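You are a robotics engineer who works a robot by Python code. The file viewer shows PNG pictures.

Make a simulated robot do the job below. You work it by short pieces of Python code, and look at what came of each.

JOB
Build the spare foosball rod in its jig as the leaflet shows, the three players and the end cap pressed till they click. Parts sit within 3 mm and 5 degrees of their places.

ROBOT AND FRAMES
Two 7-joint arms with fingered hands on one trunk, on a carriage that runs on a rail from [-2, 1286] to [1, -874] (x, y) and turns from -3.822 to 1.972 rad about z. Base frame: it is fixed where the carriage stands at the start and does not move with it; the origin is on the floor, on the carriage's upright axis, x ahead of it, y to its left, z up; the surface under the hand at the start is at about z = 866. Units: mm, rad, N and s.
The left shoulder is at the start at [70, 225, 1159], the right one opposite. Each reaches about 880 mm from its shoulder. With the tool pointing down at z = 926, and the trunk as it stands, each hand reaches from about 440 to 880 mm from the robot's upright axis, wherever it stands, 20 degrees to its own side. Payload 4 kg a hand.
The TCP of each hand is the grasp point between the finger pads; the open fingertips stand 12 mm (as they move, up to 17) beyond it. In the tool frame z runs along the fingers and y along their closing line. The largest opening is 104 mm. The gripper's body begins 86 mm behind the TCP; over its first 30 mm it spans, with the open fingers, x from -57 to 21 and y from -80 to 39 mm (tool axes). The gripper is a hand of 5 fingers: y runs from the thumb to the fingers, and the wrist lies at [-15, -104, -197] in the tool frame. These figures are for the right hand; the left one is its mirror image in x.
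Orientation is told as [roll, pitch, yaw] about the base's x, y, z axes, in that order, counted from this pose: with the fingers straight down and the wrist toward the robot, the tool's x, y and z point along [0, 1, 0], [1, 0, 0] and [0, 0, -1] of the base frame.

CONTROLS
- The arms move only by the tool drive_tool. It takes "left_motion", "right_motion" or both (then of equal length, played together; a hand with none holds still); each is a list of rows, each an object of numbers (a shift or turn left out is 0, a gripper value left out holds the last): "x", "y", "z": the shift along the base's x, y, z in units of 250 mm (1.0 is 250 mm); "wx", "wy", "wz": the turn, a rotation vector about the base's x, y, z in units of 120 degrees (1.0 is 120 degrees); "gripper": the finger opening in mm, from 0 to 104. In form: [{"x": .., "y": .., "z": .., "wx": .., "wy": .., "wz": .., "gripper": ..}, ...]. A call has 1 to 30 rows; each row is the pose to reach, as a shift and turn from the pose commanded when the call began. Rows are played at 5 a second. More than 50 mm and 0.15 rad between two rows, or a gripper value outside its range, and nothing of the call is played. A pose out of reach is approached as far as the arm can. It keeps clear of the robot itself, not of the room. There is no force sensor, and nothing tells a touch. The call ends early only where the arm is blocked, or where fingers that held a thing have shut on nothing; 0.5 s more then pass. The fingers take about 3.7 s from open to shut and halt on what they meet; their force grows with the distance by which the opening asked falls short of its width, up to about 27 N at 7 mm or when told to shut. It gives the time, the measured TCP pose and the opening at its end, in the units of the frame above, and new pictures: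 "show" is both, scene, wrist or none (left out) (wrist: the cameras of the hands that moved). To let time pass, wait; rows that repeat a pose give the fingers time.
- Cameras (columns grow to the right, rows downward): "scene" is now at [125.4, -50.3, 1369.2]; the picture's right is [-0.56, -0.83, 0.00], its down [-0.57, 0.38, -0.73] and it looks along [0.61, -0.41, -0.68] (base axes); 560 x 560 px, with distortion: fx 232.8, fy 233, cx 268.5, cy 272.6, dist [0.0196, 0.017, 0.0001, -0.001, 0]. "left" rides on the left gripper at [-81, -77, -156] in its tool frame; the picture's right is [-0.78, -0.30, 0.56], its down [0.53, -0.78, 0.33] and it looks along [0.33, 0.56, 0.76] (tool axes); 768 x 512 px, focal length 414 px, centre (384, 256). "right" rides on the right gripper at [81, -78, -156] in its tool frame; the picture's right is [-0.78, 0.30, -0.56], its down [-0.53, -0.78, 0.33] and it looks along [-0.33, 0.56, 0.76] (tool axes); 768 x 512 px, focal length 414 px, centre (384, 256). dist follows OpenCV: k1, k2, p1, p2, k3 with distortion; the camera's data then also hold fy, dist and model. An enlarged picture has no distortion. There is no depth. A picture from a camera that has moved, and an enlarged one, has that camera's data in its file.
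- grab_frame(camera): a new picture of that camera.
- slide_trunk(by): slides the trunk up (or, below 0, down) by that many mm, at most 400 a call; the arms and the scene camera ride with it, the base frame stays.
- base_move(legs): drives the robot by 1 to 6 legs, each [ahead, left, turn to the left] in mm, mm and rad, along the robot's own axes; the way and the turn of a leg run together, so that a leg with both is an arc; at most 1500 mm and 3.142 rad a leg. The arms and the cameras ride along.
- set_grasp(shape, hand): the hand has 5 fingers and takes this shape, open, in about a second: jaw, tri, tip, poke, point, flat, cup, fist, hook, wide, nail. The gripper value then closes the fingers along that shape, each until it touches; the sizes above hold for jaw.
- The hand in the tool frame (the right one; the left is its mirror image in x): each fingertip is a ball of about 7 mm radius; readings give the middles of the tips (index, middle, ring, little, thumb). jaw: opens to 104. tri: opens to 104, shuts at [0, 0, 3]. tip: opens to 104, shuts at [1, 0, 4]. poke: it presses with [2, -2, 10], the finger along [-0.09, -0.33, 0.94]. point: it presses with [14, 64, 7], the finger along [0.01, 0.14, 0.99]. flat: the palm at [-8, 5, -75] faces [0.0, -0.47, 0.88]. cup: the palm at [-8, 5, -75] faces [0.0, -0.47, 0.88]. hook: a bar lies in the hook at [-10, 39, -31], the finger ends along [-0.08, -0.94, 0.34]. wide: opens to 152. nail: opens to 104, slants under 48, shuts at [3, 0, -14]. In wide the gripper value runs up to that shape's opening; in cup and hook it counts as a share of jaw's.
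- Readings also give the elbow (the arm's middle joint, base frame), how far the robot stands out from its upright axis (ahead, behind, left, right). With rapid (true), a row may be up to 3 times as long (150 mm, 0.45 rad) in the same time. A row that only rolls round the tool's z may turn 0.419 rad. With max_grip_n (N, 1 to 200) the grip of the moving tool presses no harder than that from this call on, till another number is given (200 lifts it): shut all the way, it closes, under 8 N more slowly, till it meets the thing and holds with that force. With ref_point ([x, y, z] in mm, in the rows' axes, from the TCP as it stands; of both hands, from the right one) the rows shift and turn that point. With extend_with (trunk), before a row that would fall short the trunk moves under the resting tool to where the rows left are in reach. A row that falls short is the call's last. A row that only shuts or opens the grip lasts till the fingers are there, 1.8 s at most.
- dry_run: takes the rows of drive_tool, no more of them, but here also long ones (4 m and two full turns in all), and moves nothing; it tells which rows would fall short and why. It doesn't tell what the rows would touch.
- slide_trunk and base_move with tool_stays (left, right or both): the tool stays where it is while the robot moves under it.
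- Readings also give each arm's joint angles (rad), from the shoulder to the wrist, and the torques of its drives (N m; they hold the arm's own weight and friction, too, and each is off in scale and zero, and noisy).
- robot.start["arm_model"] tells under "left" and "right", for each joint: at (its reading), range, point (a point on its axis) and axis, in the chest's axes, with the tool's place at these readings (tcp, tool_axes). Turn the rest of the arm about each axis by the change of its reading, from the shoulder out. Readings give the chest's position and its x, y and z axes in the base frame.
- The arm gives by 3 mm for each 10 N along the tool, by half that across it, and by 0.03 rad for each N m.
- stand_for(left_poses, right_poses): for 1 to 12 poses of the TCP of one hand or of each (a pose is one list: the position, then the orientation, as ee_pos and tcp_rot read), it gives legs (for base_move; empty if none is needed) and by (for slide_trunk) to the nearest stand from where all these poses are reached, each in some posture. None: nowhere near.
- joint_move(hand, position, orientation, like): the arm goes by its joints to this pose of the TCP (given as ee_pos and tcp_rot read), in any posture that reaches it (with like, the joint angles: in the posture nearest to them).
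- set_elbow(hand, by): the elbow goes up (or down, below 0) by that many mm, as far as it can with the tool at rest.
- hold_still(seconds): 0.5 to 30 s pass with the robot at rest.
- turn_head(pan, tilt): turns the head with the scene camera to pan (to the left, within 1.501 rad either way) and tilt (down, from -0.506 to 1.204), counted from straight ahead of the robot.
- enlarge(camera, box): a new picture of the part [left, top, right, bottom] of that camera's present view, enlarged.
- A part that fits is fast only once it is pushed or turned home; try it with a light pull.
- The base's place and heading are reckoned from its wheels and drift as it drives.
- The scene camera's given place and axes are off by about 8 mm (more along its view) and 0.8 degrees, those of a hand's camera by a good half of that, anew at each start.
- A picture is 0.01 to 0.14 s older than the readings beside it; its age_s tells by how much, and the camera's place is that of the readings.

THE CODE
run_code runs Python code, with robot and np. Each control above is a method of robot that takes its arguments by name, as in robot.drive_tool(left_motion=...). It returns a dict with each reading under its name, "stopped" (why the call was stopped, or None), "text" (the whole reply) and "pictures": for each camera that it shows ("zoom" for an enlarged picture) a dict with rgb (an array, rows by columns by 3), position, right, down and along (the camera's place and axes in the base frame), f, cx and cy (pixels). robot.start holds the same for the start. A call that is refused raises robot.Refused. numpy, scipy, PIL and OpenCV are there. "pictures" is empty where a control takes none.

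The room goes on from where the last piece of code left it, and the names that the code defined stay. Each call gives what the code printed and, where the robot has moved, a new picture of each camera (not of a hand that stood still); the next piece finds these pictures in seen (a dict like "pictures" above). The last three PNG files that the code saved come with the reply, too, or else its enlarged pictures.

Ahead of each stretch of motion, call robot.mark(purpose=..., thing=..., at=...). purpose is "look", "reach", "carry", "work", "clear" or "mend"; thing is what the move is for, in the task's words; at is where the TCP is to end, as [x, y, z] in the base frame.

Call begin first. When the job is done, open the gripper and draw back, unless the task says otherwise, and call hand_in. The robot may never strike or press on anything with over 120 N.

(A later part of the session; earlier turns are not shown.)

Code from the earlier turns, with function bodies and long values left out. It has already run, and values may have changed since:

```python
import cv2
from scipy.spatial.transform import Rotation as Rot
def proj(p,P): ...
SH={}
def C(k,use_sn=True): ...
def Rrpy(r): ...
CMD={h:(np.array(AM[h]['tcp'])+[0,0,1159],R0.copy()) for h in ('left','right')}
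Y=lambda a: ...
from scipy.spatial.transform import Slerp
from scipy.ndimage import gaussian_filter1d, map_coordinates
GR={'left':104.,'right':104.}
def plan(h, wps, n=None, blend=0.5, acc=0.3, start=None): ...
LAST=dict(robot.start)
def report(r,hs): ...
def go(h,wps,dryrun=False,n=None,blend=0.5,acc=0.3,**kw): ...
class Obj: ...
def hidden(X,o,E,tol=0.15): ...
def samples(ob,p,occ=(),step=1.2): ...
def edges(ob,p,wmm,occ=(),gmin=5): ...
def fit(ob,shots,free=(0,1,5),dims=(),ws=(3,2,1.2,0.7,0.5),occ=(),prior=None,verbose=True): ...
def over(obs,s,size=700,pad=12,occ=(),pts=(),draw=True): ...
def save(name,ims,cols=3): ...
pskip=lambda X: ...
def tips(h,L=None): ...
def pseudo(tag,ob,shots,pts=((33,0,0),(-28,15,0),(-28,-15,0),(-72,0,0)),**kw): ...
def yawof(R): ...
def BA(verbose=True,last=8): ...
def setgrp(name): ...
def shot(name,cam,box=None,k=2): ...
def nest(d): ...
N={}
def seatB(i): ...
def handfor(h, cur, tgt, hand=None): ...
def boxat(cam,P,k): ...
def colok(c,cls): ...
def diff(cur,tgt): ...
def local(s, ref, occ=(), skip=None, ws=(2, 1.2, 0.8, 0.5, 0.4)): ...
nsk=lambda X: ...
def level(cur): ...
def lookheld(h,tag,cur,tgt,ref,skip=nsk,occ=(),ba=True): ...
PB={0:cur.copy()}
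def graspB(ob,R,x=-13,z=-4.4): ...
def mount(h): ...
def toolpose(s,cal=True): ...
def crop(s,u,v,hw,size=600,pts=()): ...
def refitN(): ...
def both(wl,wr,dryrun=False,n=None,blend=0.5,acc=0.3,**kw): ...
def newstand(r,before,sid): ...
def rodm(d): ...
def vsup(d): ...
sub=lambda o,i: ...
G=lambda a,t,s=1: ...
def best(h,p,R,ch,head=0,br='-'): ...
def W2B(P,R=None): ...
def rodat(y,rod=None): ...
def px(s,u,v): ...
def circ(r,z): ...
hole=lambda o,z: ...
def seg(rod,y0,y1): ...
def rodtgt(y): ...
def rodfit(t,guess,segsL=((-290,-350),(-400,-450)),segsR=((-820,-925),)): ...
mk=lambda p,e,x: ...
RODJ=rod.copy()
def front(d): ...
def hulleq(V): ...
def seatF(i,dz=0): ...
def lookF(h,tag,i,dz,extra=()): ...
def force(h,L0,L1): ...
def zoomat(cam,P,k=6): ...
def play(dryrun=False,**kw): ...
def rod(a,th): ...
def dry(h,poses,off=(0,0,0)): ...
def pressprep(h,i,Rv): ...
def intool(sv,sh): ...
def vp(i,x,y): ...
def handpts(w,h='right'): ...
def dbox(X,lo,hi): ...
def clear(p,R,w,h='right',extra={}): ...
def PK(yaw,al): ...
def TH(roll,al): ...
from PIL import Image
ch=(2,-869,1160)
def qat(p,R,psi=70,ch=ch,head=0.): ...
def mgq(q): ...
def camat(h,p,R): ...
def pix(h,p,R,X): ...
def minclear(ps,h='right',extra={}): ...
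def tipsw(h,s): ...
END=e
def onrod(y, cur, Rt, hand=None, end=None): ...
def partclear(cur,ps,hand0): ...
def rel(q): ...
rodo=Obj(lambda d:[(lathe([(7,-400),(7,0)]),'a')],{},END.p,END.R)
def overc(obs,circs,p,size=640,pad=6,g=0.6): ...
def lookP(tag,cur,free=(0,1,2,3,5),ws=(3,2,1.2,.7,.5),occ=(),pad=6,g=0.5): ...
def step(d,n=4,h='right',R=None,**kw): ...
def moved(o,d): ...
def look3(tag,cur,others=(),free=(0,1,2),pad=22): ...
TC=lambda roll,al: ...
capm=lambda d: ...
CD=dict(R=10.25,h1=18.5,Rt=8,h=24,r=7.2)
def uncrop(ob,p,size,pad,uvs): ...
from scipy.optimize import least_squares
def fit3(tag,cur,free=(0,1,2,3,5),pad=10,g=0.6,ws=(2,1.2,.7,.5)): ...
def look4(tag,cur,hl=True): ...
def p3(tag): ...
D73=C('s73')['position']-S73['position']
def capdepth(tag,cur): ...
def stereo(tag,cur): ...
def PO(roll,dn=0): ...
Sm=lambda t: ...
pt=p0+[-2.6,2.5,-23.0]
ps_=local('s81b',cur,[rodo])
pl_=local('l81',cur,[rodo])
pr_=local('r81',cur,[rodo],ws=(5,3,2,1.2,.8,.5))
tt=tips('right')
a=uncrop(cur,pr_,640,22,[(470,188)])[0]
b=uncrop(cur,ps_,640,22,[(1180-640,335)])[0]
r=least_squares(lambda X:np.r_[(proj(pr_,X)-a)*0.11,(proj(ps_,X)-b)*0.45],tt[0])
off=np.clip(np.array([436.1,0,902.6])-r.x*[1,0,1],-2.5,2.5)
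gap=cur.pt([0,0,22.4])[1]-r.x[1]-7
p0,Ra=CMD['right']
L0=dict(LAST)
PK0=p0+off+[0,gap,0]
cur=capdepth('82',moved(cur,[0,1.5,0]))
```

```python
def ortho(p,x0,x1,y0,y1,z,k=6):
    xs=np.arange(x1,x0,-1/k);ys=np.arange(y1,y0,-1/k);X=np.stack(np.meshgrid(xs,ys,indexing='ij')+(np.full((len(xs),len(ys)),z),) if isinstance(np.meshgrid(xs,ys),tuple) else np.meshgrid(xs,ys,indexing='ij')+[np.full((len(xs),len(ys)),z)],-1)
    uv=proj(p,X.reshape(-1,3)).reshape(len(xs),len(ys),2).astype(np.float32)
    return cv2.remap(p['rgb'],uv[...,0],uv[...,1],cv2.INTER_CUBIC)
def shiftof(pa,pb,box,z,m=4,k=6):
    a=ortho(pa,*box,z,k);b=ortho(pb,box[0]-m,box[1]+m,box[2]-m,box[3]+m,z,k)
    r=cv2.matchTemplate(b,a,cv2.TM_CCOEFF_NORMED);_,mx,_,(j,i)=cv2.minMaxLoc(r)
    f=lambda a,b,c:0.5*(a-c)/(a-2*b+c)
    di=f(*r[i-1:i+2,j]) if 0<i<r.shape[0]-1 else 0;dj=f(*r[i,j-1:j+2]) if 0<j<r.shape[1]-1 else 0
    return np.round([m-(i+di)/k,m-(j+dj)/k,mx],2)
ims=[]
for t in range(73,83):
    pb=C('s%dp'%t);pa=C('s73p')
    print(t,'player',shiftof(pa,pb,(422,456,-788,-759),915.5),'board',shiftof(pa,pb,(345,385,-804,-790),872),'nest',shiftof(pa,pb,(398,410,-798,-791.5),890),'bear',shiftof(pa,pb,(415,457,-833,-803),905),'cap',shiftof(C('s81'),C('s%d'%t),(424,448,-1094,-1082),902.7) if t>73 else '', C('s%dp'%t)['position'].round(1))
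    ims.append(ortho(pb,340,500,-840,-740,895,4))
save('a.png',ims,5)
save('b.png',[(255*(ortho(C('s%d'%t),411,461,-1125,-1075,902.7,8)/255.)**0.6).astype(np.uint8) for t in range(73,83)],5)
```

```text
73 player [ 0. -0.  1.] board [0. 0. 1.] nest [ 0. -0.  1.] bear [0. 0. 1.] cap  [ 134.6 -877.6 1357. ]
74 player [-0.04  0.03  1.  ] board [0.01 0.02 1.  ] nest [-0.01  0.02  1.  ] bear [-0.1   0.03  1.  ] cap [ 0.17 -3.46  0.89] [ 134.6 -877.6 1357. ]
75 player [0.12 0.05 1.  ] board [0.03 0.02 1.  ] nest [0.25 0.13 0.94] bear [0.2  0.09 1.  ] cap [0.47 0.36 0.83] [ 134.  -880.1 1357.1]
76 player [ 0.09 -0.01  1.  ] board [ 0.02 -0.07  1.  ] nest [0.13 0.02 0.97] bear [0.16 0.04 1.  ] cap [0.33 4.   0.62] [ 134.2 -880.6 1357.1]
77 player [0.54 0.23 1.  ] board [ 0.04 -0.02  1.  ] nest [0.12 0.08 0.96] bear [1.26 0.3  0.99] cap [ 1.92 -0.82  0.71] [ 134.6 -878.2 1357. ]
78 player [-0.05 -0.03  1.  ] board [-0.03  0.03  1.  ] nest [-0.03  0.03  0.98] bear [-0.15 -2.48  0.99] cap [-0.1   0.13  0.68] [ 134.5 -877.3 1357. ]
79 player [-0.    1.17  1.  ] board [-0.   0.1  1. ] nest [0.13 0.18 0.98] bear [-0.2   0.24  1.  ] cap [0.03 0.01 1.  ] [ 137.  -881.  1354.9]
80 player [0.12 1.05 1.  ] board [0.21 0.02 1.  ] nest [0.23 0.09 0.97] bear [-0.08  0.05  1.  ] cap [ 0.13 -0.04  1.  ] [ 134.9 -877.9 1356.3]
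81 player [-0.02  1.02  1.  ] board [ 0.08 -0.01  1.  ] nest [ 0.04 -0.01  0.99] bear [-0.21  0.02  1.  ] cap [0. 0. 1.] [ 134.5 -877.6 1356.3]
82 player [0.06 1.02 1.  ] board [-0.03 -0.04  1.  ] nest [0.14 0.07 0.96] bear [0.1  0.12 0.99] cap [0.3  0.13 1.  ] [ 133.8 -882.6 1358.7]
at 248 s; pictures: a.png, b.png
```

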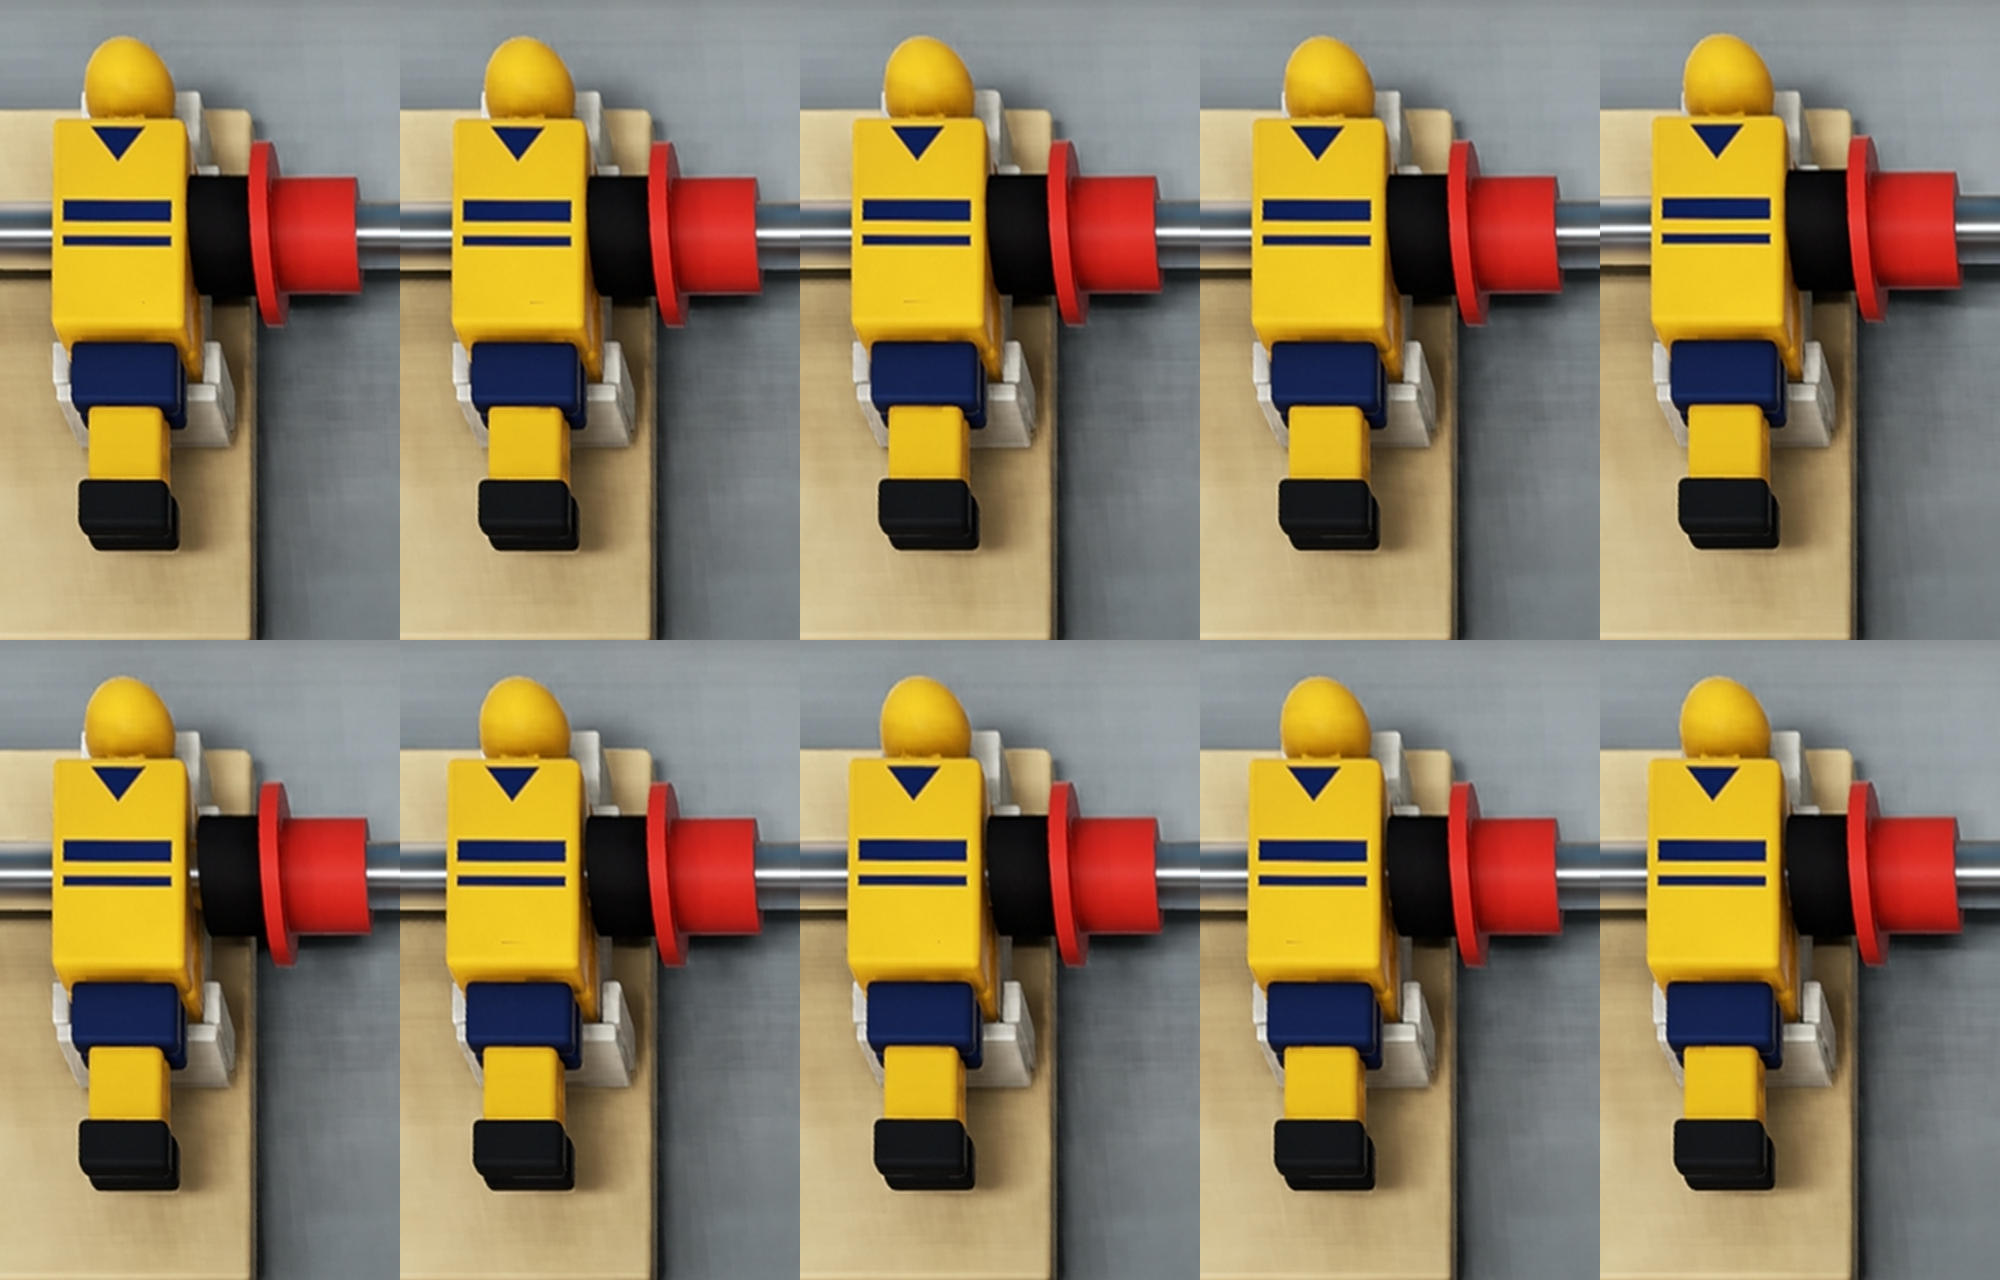

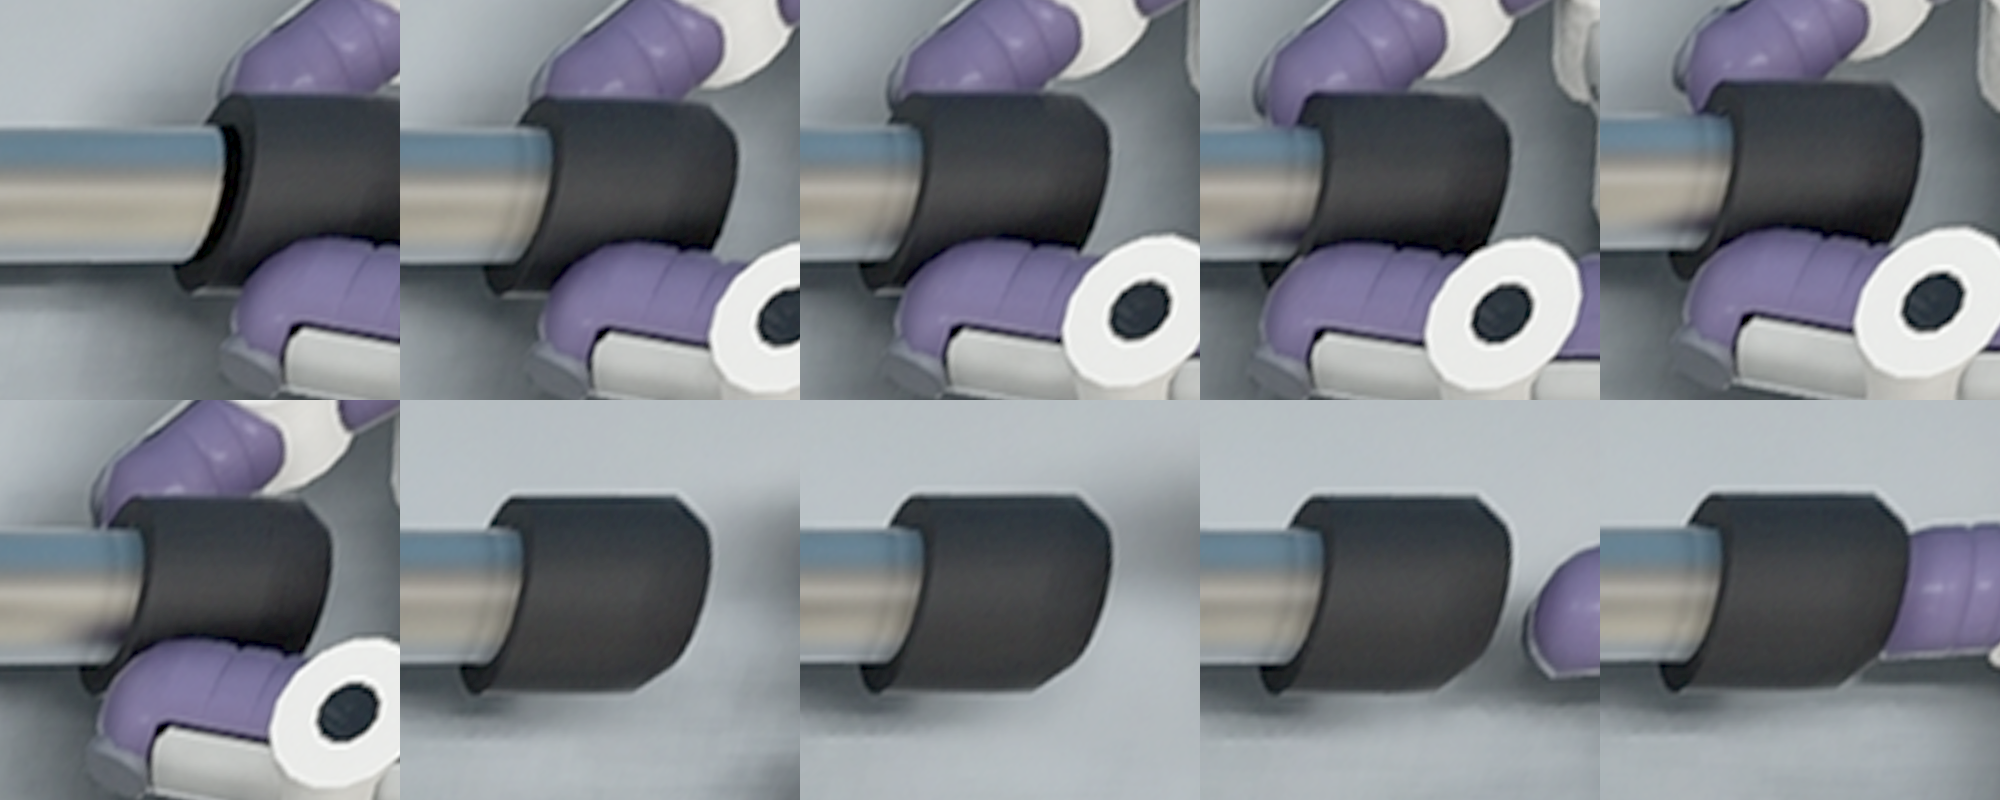

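```python
def capraw(tag):
    shot('s'+tag+'p','scene',boxat('scene',PB[2].pt([-15,0,0]),6),6);shot('s'+tag,'scene',boxat('scene',END.p,6),6)
    pb=C('s'+tag+'p');pa=C('s73p');bd=shiftof(pa,pb,(345,385,-804,-790),872);be=shiftof(pa,pb,(415,457,-833,-803),905,m=6)
    p=dict(C('s'+tag));p['position']=p['position']-D73
    q=cur.copy();q.p=np.array([436.1,-1087.5,902.74]);fit(q,[p],(0,1),ws=(5,3,2,1.2,.7,.5),occ=[rodo],prior=[1,10,1,.05,.05,.05],verbose=False)
    print(tag,'player',shiftof(pa,pb,(422,456,-788,-759),915.5),'board',bd,'bear',be,'cap raw depth %.2f x %.2f'%(q.p[1]-END.p[1],q.p[0]-END.p[0]))
    save('a.png',[(255*(over([q],p,640,20)/255.)**0.7).astype(np.uint8),ortho(pb,340,500,-880,-720,895,4)]);return q
p0,Ra=CMD['right']
robot.mark(purpose='work',thing='end cap',at=(p0+[-0.6,13,1.5]).tolist())
go('right',[(p0+[-0.6,13,1.5],Ra,None,2.5)],acc=0.6)
print(force('right',L0,LAST))
cur=capraw('83')
```

```text
7 rows
right t 250.2 pos [435.6, -1116.9, 901.8] err [  1.82 -24.83  -3.59] rot err [ -4.38   1.93 -16.29] grip 0.0
  q [-0.841, 1.648, 0.419, 2.229, 1.485, -0.548, 2.178] tau [8.59, 15.68, 6.04, 17.9, 2.76, 3.54, -0.89] elbow [108.4, -1431.9, 1172.9] chest [0.2, -876.0, 1164.6]
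  tips [[2.9, 0.2, 3.0], [-8.5, -4.1, -48.3], [-25.6, -7.1, -55.0], [-37.0, -9.2, -62.0], [5.8, -4.0, -40.8]]
right joints allow a turn about the tool's z of [1.571, -0.524]
[  0.82 -39.54   1.67]
83 player [0.19 1.1  1.  ] board [ 0.06 -0.02  0.99] bear [0.24 0.29 0.99] cap raw depth 13.22 x 0.50
at 250 s; pictures: scene, left, a.png
```

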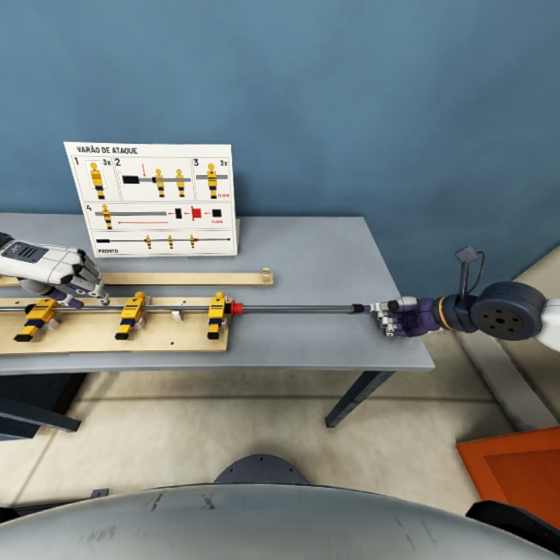

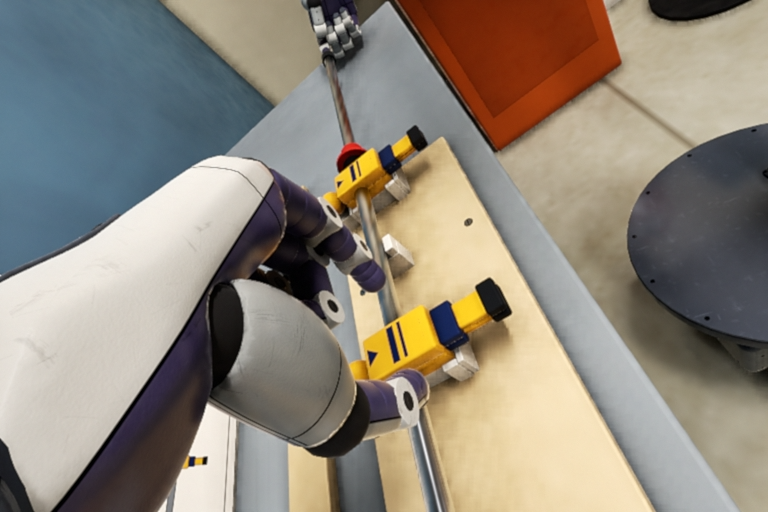

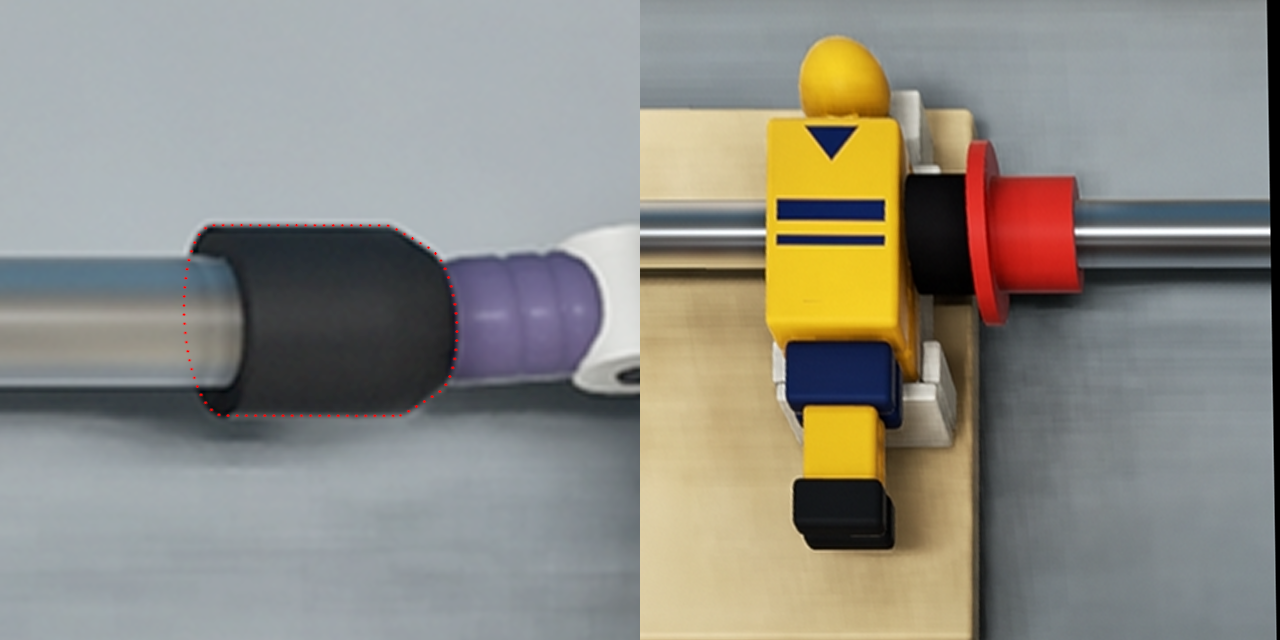

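```python
def lat(p,y0,y1,r,n=25):
    # silhouette centre of a cylinder on the rod's axis, across the view, in mm
    out=[]
    for y in np.linspace(y0,y1,n):
        c=np.array([436.1,y,902.6]);v=c-p['position'];u=np.cross(v,[0,1,0]);u/=np.linalg.norm(u)
        if u[2]<0:u=-u
        s=np.arange(-r-3,r+3,0.05);uv=proj(p,c+s[:,None]*u).astype(np.float32)
        pr=cv2.remap(p['rgb'],uv[None,:,0],uv[None,:,1],cv2.INTER_CUBIC)[0].astype(float)
        g=np.linalg.norm(gaussian_filter1d(pr,4,axis=0,order=1),axis=1)
        e=[s[np.argmax(g*(np.abs(s-sg*r)<1.6))] for sg in (-1,1)];out.append(e)
    e=np.median(out,0);return round(e.mean(),2),round(np.diff(e)[0]/2,2),u.round(2)
for t in ('79','80','81','74','82'):
    for c in 'sr':
        p=C(c+t)
        if c=='s': p=dict(p);p['position']=p['position']-D73
        else: p=local(p,cur if t!='74' else moved(cur,[0,-3.4,0]),[rodo],ws=(4,3,2,1.2,.8))
        dy=-3.4 if t=='74' else 0
        print(c+t,'rod',lat(p,-1078,-1068,7),'cap front',lat(p,-1090+dy,-1095+dy,10)[:2],'cap rear',lat(p,-1099+dy,-1104+dy,10)[:2])
p=C('s81p');print('rod',lat(p,-835,-845,7),'bear',lat(p,-816,-826,11.8)[:2],'ring',lat(p,-793,-802,12)[:2])
```

```text
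s79 rod (np.float64(-0.12), np.float64(6.93), array([ 0.83, -0.  ,  0.55])) cap front (np.float64(0.15), np.float64(10.15)) cap rear (np.float64(0.03), np.float64(10.33))
local  [ 0.88 -1.26 -0.15] 69
r79 rod (np.float64(-0.62), np.float64(6.68), array([-1.  , -0.  ,  0.09])) cap front (np.float64(-0.45), np.float64(10.4)) cap rear (np.float64(-0.47), np.float64(10.38))
s80 rod (np.float64(-0.05), np.float64(6.95), array([ 0.83, -0.  ,  0.55])) cap front (np.float64(0.23), np.float64(10.18)) cap rear (np.float64(0.13), np.float64(10.33))
local  [0.69 0.41 0.78] 48
r80 rod (np.float64(-0.57), np.float64(6.68), array([-1.  , -0.  ,  0.07])) cap front (np.float64(-0.42), np.float64(10.38)) cap rear (np.float64(-0.55), np.float64(10.25))
s81 rod (np.float64(-0.15), np.float64(6.95), array([ 0.83, -0.  ,  0.55])) cap front (np.float64(0.15), np.float64(10.2)) cap rear (np.float64(0.03), np.float64(10.33))
local  [ 0.21 -0.51  0.64] 63
r81 rod (np.float64(-0.67), np.float64(6.73), array([-1.  , -0.  ,  0.07])) cap front (np.float64(-0.42), np.float64(10.38)) cap rear (np.float64(-0.47), np.float64(10.38))
s74 rod (np.float64(-0.1), np.float64(6.95), array([ 0.83, -0.  ,  0.55])) cap front (np.float64(0.03), np.float64(10.13)) cap rear (np.float64(0.7), np.float64(9.15))
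local  [-2.02 -0.2   0.08] 57
r74 rod (np.float64(0.68), np.float64(6.93), array([ 0.89, -0.  ,  0.46])) cap front (np.float64(0.58), np.float64(10.33)) cap rear (np.float64(0.88), np.float64(9.78))
s82 rod (np.float64(0.13), np.float64(6.93), array([ 0.83, -0.  ,  0.55])) cap front (np.float64(0.48), np.float64(10.13)) cap rear (np.float64(0.33), np.float64(10.28))
local  [ 0.61 -1.35 -0.82] 45
r82 rod (np.float64(-0.57), np.float64(6.73), array([-1.  , -0.  ,  0.07])) cap front (np.float64(-0.42), np.float64(10.38)) cap rear (np.float64(-0.45), np.float64(10.4))
rod (np.float64(-0.05), np.float64(6.85), array([ 0.83, -0.  ,  0.55])) bear (np.float64(-0.35), np.float64(11.95)) ring (np.float64(-0.27), np.float64(12.48))
at 250 s; pictures: none, as the robot has not moved
```

```python
p0,Ra=CMD['right']
Rf=Slerp([0,1],Rot.from_matrix([Ra,Y(30)]))(0.6).as_matrix();pf=np.array([430,-1160,1030.])
wr=[(PK0+[0,-6,0],Ra,None,7),(PK0+[0,-28,25],Ra,None,20),(pf,Rf,None,25)]
l0,lR0=CMD['left'];lf=np.array([385,-470,1045.])
wl=[(lf,lR0,70,20)]
n=len(plan('right',wr))
print(n,minclear([(p,R,0) for p,R,g in plan('right',wr)][5:]),best('right',pf,Rf,ch),best('left',lf,lR0,ch))
cs=np.array([[x,y,z] for x in (-71,62) for y in (-92,117) for z in (-60,12)])@Rf.T+pf;print('lowest of spread hand',cs[:,2].min())
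d=both(wl,wr,True);print(d)
if d.startswith('every') and cs[:,2].min()>925:
    robot.mark(purpose='clear',thing='end cap',at=pf.tolist())
    both(wl,wr)
    r=robot.set_grasp(shape='jaw',hand='right');GR['right']=104;report(r,['right'])
    cur=capraw('84')
```

```text
19 {'table': 13.5, 'rod': 2.8}  0.33/45  0.42/70
lowest of spread hand 958.0373018497661
19 rows
every row is in reach
left fingertips at the last pose, as now bent (base frame): [[385.0, -497.0, 1048.0], [394.0, -456.0, 1091.0], [410.0, -451.0, 1099.0], [421.0, -448.0, 1104.0], [385.0, -443.0, 1037.0]]
right fingertips at the last pose, as now bent (base frame): [[431.0, -1157.0, 1027.0], [434.0, -1190.0, 1066.0], [430.0, -1208.0, 1066.0], [427.0, -1221.0, 1067.0], [436.0, -1174.0, 1067.0]]
19 rows
left t 254.6 pos [384.5, -470.5, 1045.2] err [-0.5 -0.5  0.2] rot err [ 1.   -0.98 -1.8 ] grip 66.3
  q [1.466, 1.592, -1.307, 1.731, 2.438, -1.567, -1.358] tau [7.94, -1.24, 7.0, 0.73, 0.9, 0.2, -0.03] elbow [82.1, -305.1, 1163.4] chest [2.4, -867.4, 1163.9]
  tips [[-0.1, 41.9, 4.3], [8.5, -4.6, -46.7], [24.2, -7.4, -55.9], [36.1, -9.1, -61.6], [-0.3, -41.9, 3.1]]
right t 254.6 pos [431.0, -1160.0, 1028.6] err [ 1.  -0.  -1.4] rot err [-2.57 -2.3  -4.36] grip 0.0
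  q [-0.49, 1.602, 0.658, 2.18, 1.712, -1.107, 0.922] tau [9.38, 12.52, 5.98, -0.11, 0.12, 0.61, 0.0] elbow [95.8, -1433.4, 1175.7] chest [2.4, -867.4, 1163.9]
  tips [[3.5, -0.4, 2.8], [-8.5, -4.1, -48.3], [-25.6, -7.1, -55.0], [-37.0, -9.2, -62.0], [5.8, -4.0, -40.8]]
left joints allow a turn about the tool's z of [0.873, -2.793]
right joints allow a turn about the tool's z of [2.793, -1.745]
right t 255.5 pos [431.1, -1160.1, 1028.1] err [ 1.1 -0.1 -1.9] rot err [-2.43 -0.3  -5.36] grip 97.0
  q [-0.492, 1.6, 0.658, 2.178, 1.712, -1.107, 0.922] tau [10.26, 12.76, 6.2, 0.06, 0.06, 0.58, 0.05] elbow [96.3, -1433.1, 1174.2] chest [2.4, -867.4, 1163.9]
  tips [[4.8, 56.6, 2.7], [-10.5, 54.6, 4.6], [-26.8, 49.7, 2.2], [-43.1, 48.7, -14.8], [-0.6, -56.7, 2.8]]
84 player [0.07 1.01 1.  ] board [0.09 0.05 1.  ] bear [-0.08  0.03  1.  ] cap raw depth 12.93 x 0.14
at 256 s; pictures: scene, right, left, a.png
```

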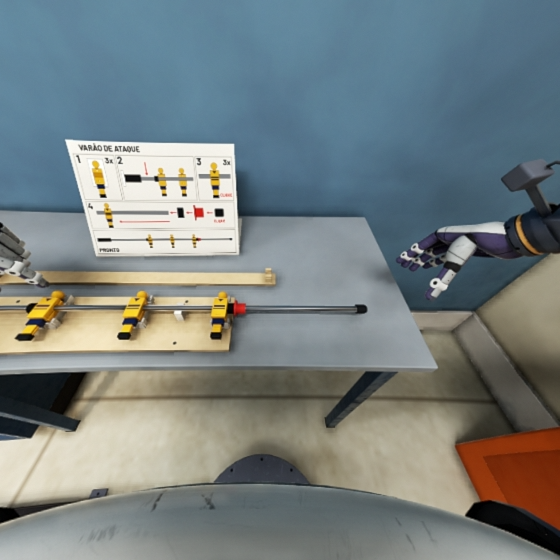

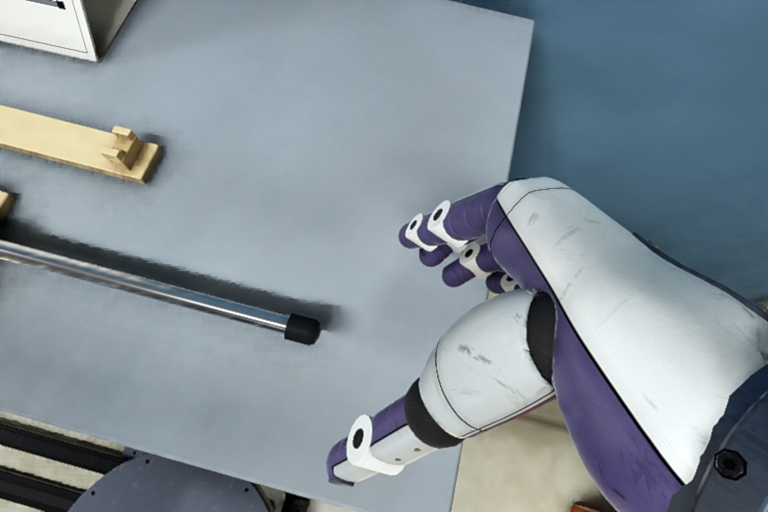

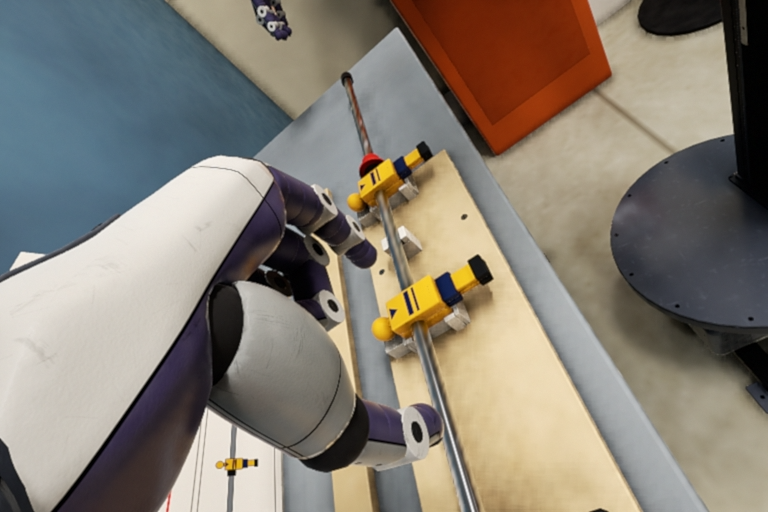

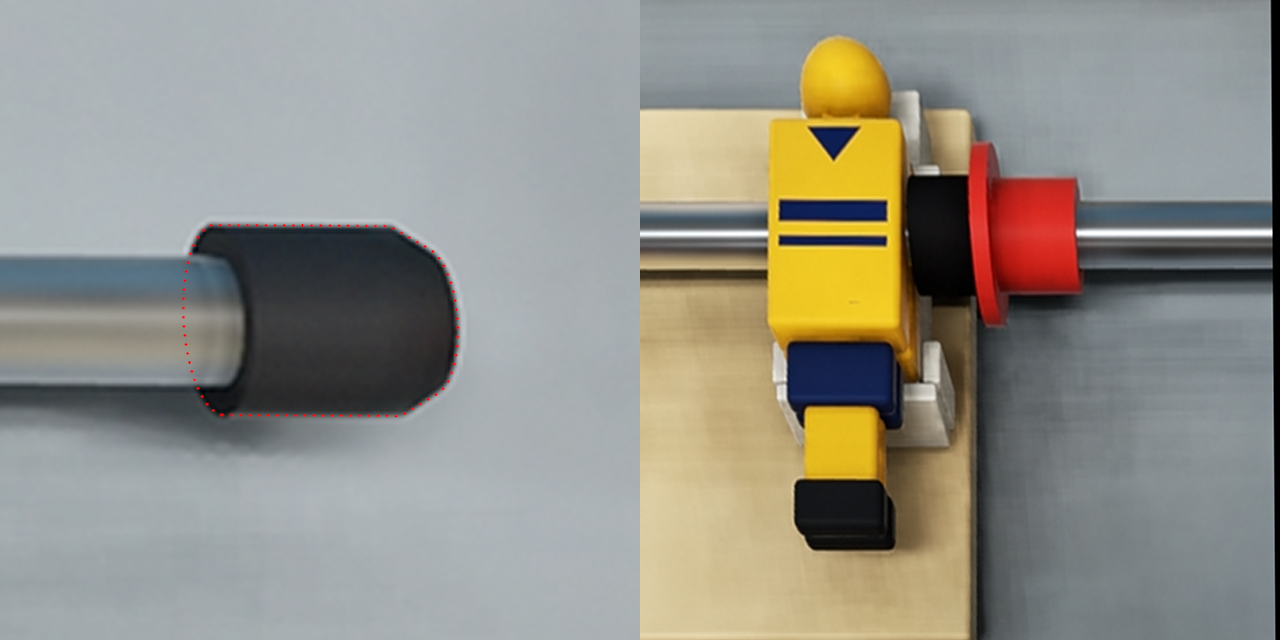

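```python
ims=[]
for i in range(3):
    shot('f%d'%i,'scene',boxat('scene',PB[i].pt([-15,0,0]),6),6)
    q=seatF(i);p=local('f%d'%i,N[i],[q,PB[i],RODJ]);fit(q,[p],(0,1,5),ws=(3,2,1.2,.7,.5));diff(q,seatF(i))
    ims.append(over([q],p,640,12,draw=False))
save('a.png',ims)
robot.mark(purpose='look',thing='rod handle at the stop',at=[float(v) for v in CMD['right'][0]])
r=robot.turn_head(pan=0.75,tilt=0.7);LAST.update(r)
save('b.png',[zoomat('scene',(435,20,902),6),zoomat('scene',(435,-150,902),3)])
```

```text
local f0 [ 0.29 -0.21  0.1 ] 56
p [ 435.84 -393.74  902.53] rpy [0.   0.   0.16] n [327] med 0.09 sd [0.05 0.07 0.1 ] {}
part - target [ 0.49 -1.09  0.  ] rot [ 0.  0. -0.]
local f1 [ 0.4  -0.01 -0.07] 49
p [ 436.03 -583.19  902.53] rpy [0.   0.   0.78] n [299] med 0.06 sd [0.05 0.06 0.09] {}
part - target [ 0.12 -0.3   0.  ] rot [0.   0.   0.68]
local f2 [-0.07  0.03  0.14] 96
p [ 436.45 -773.15  902.53] rpy [ 0.   0.  -0.4] n [304] med 0.06 sd [0.06 0.06 0.08] {}
part - target [0.49 0.31 0.  ] rot [ 0.    0.   -0.93]
at 257 s; pictures: scene, right, a.png, b.png
```

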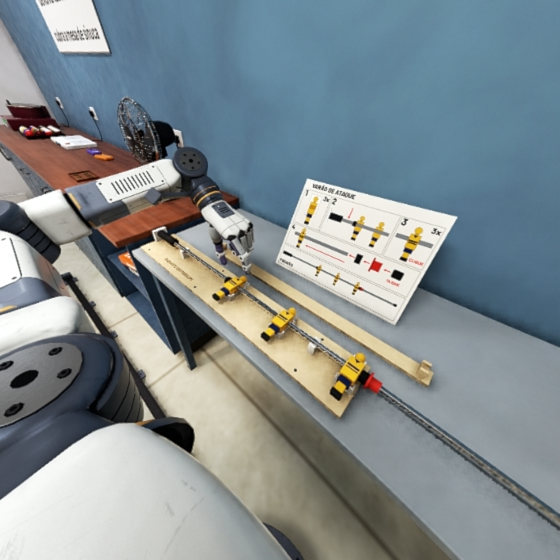

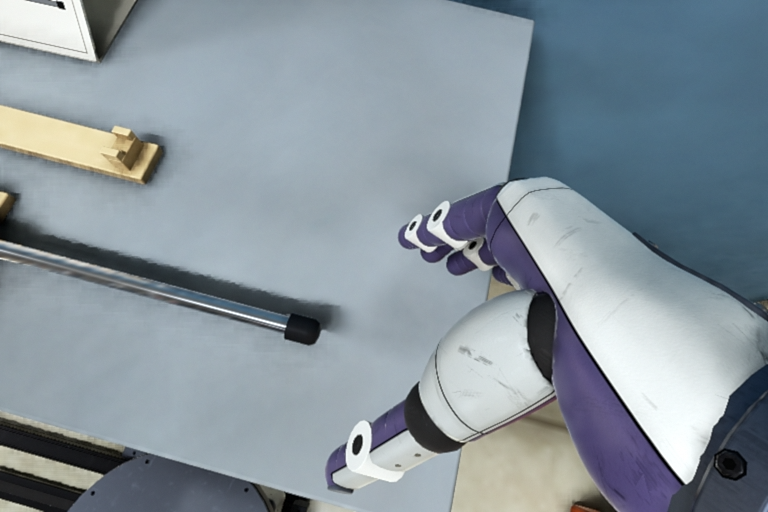

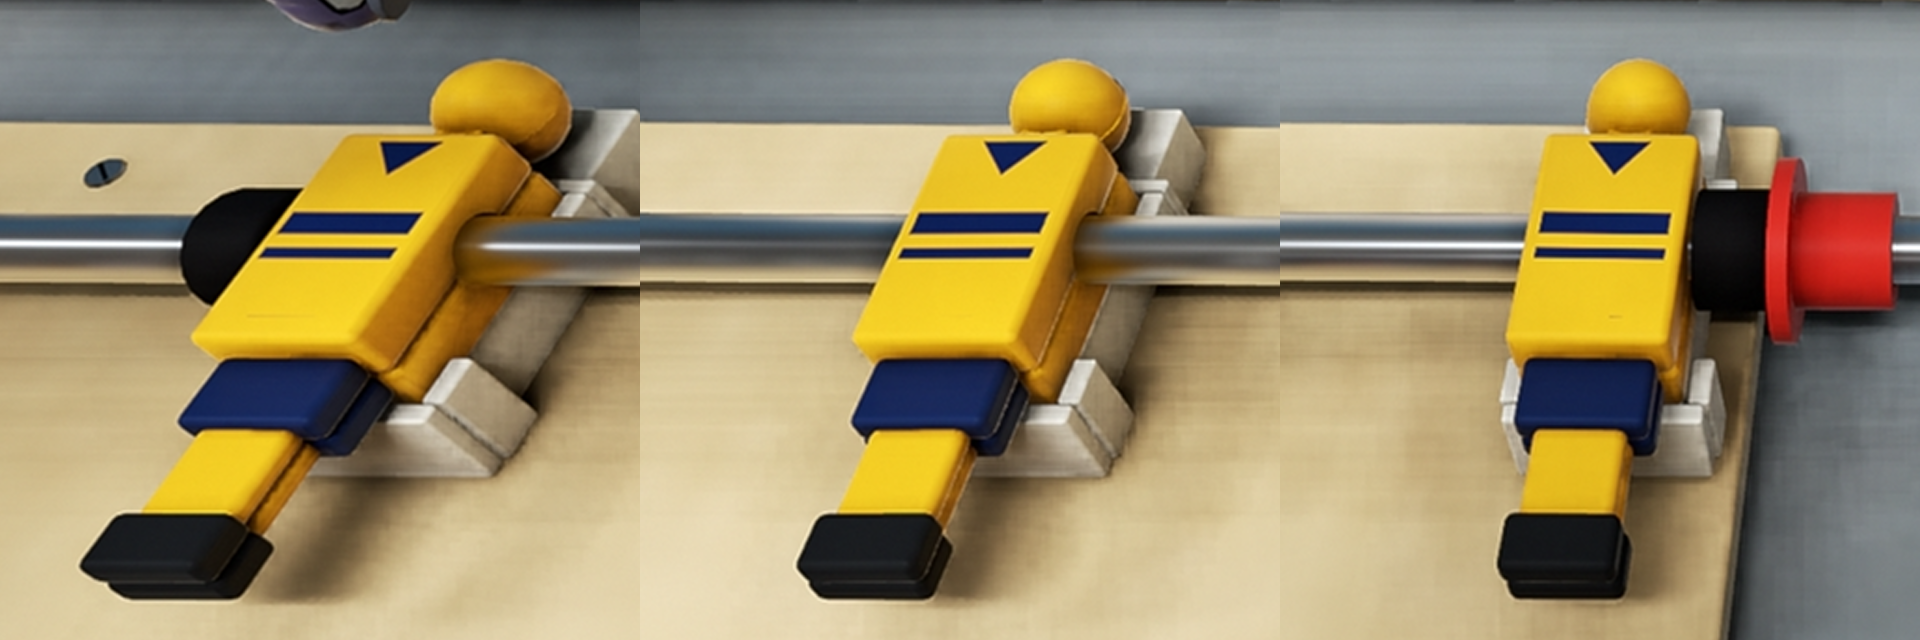

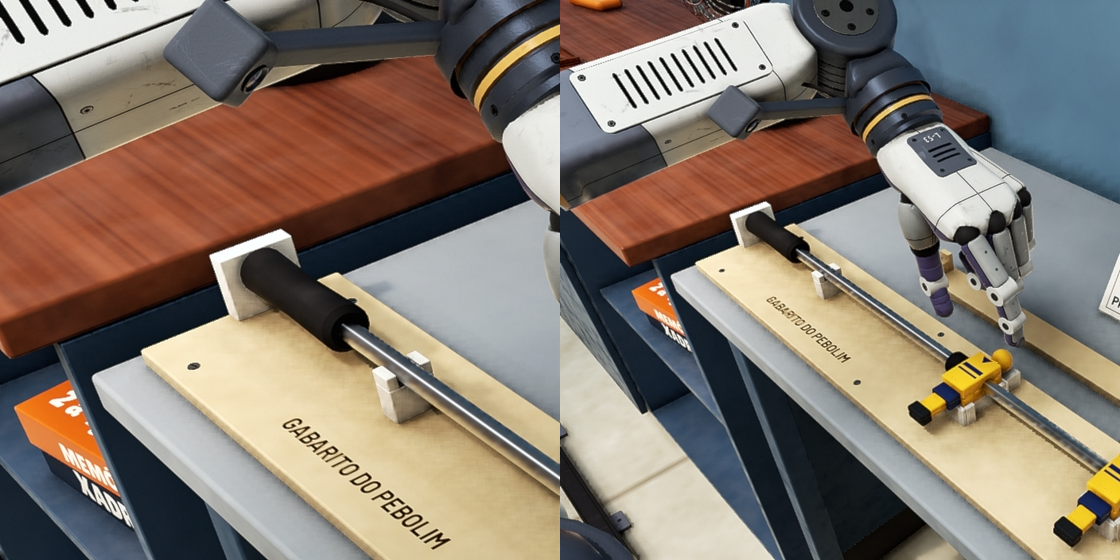

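Request:
hand_in()

```text
Handed in.
```

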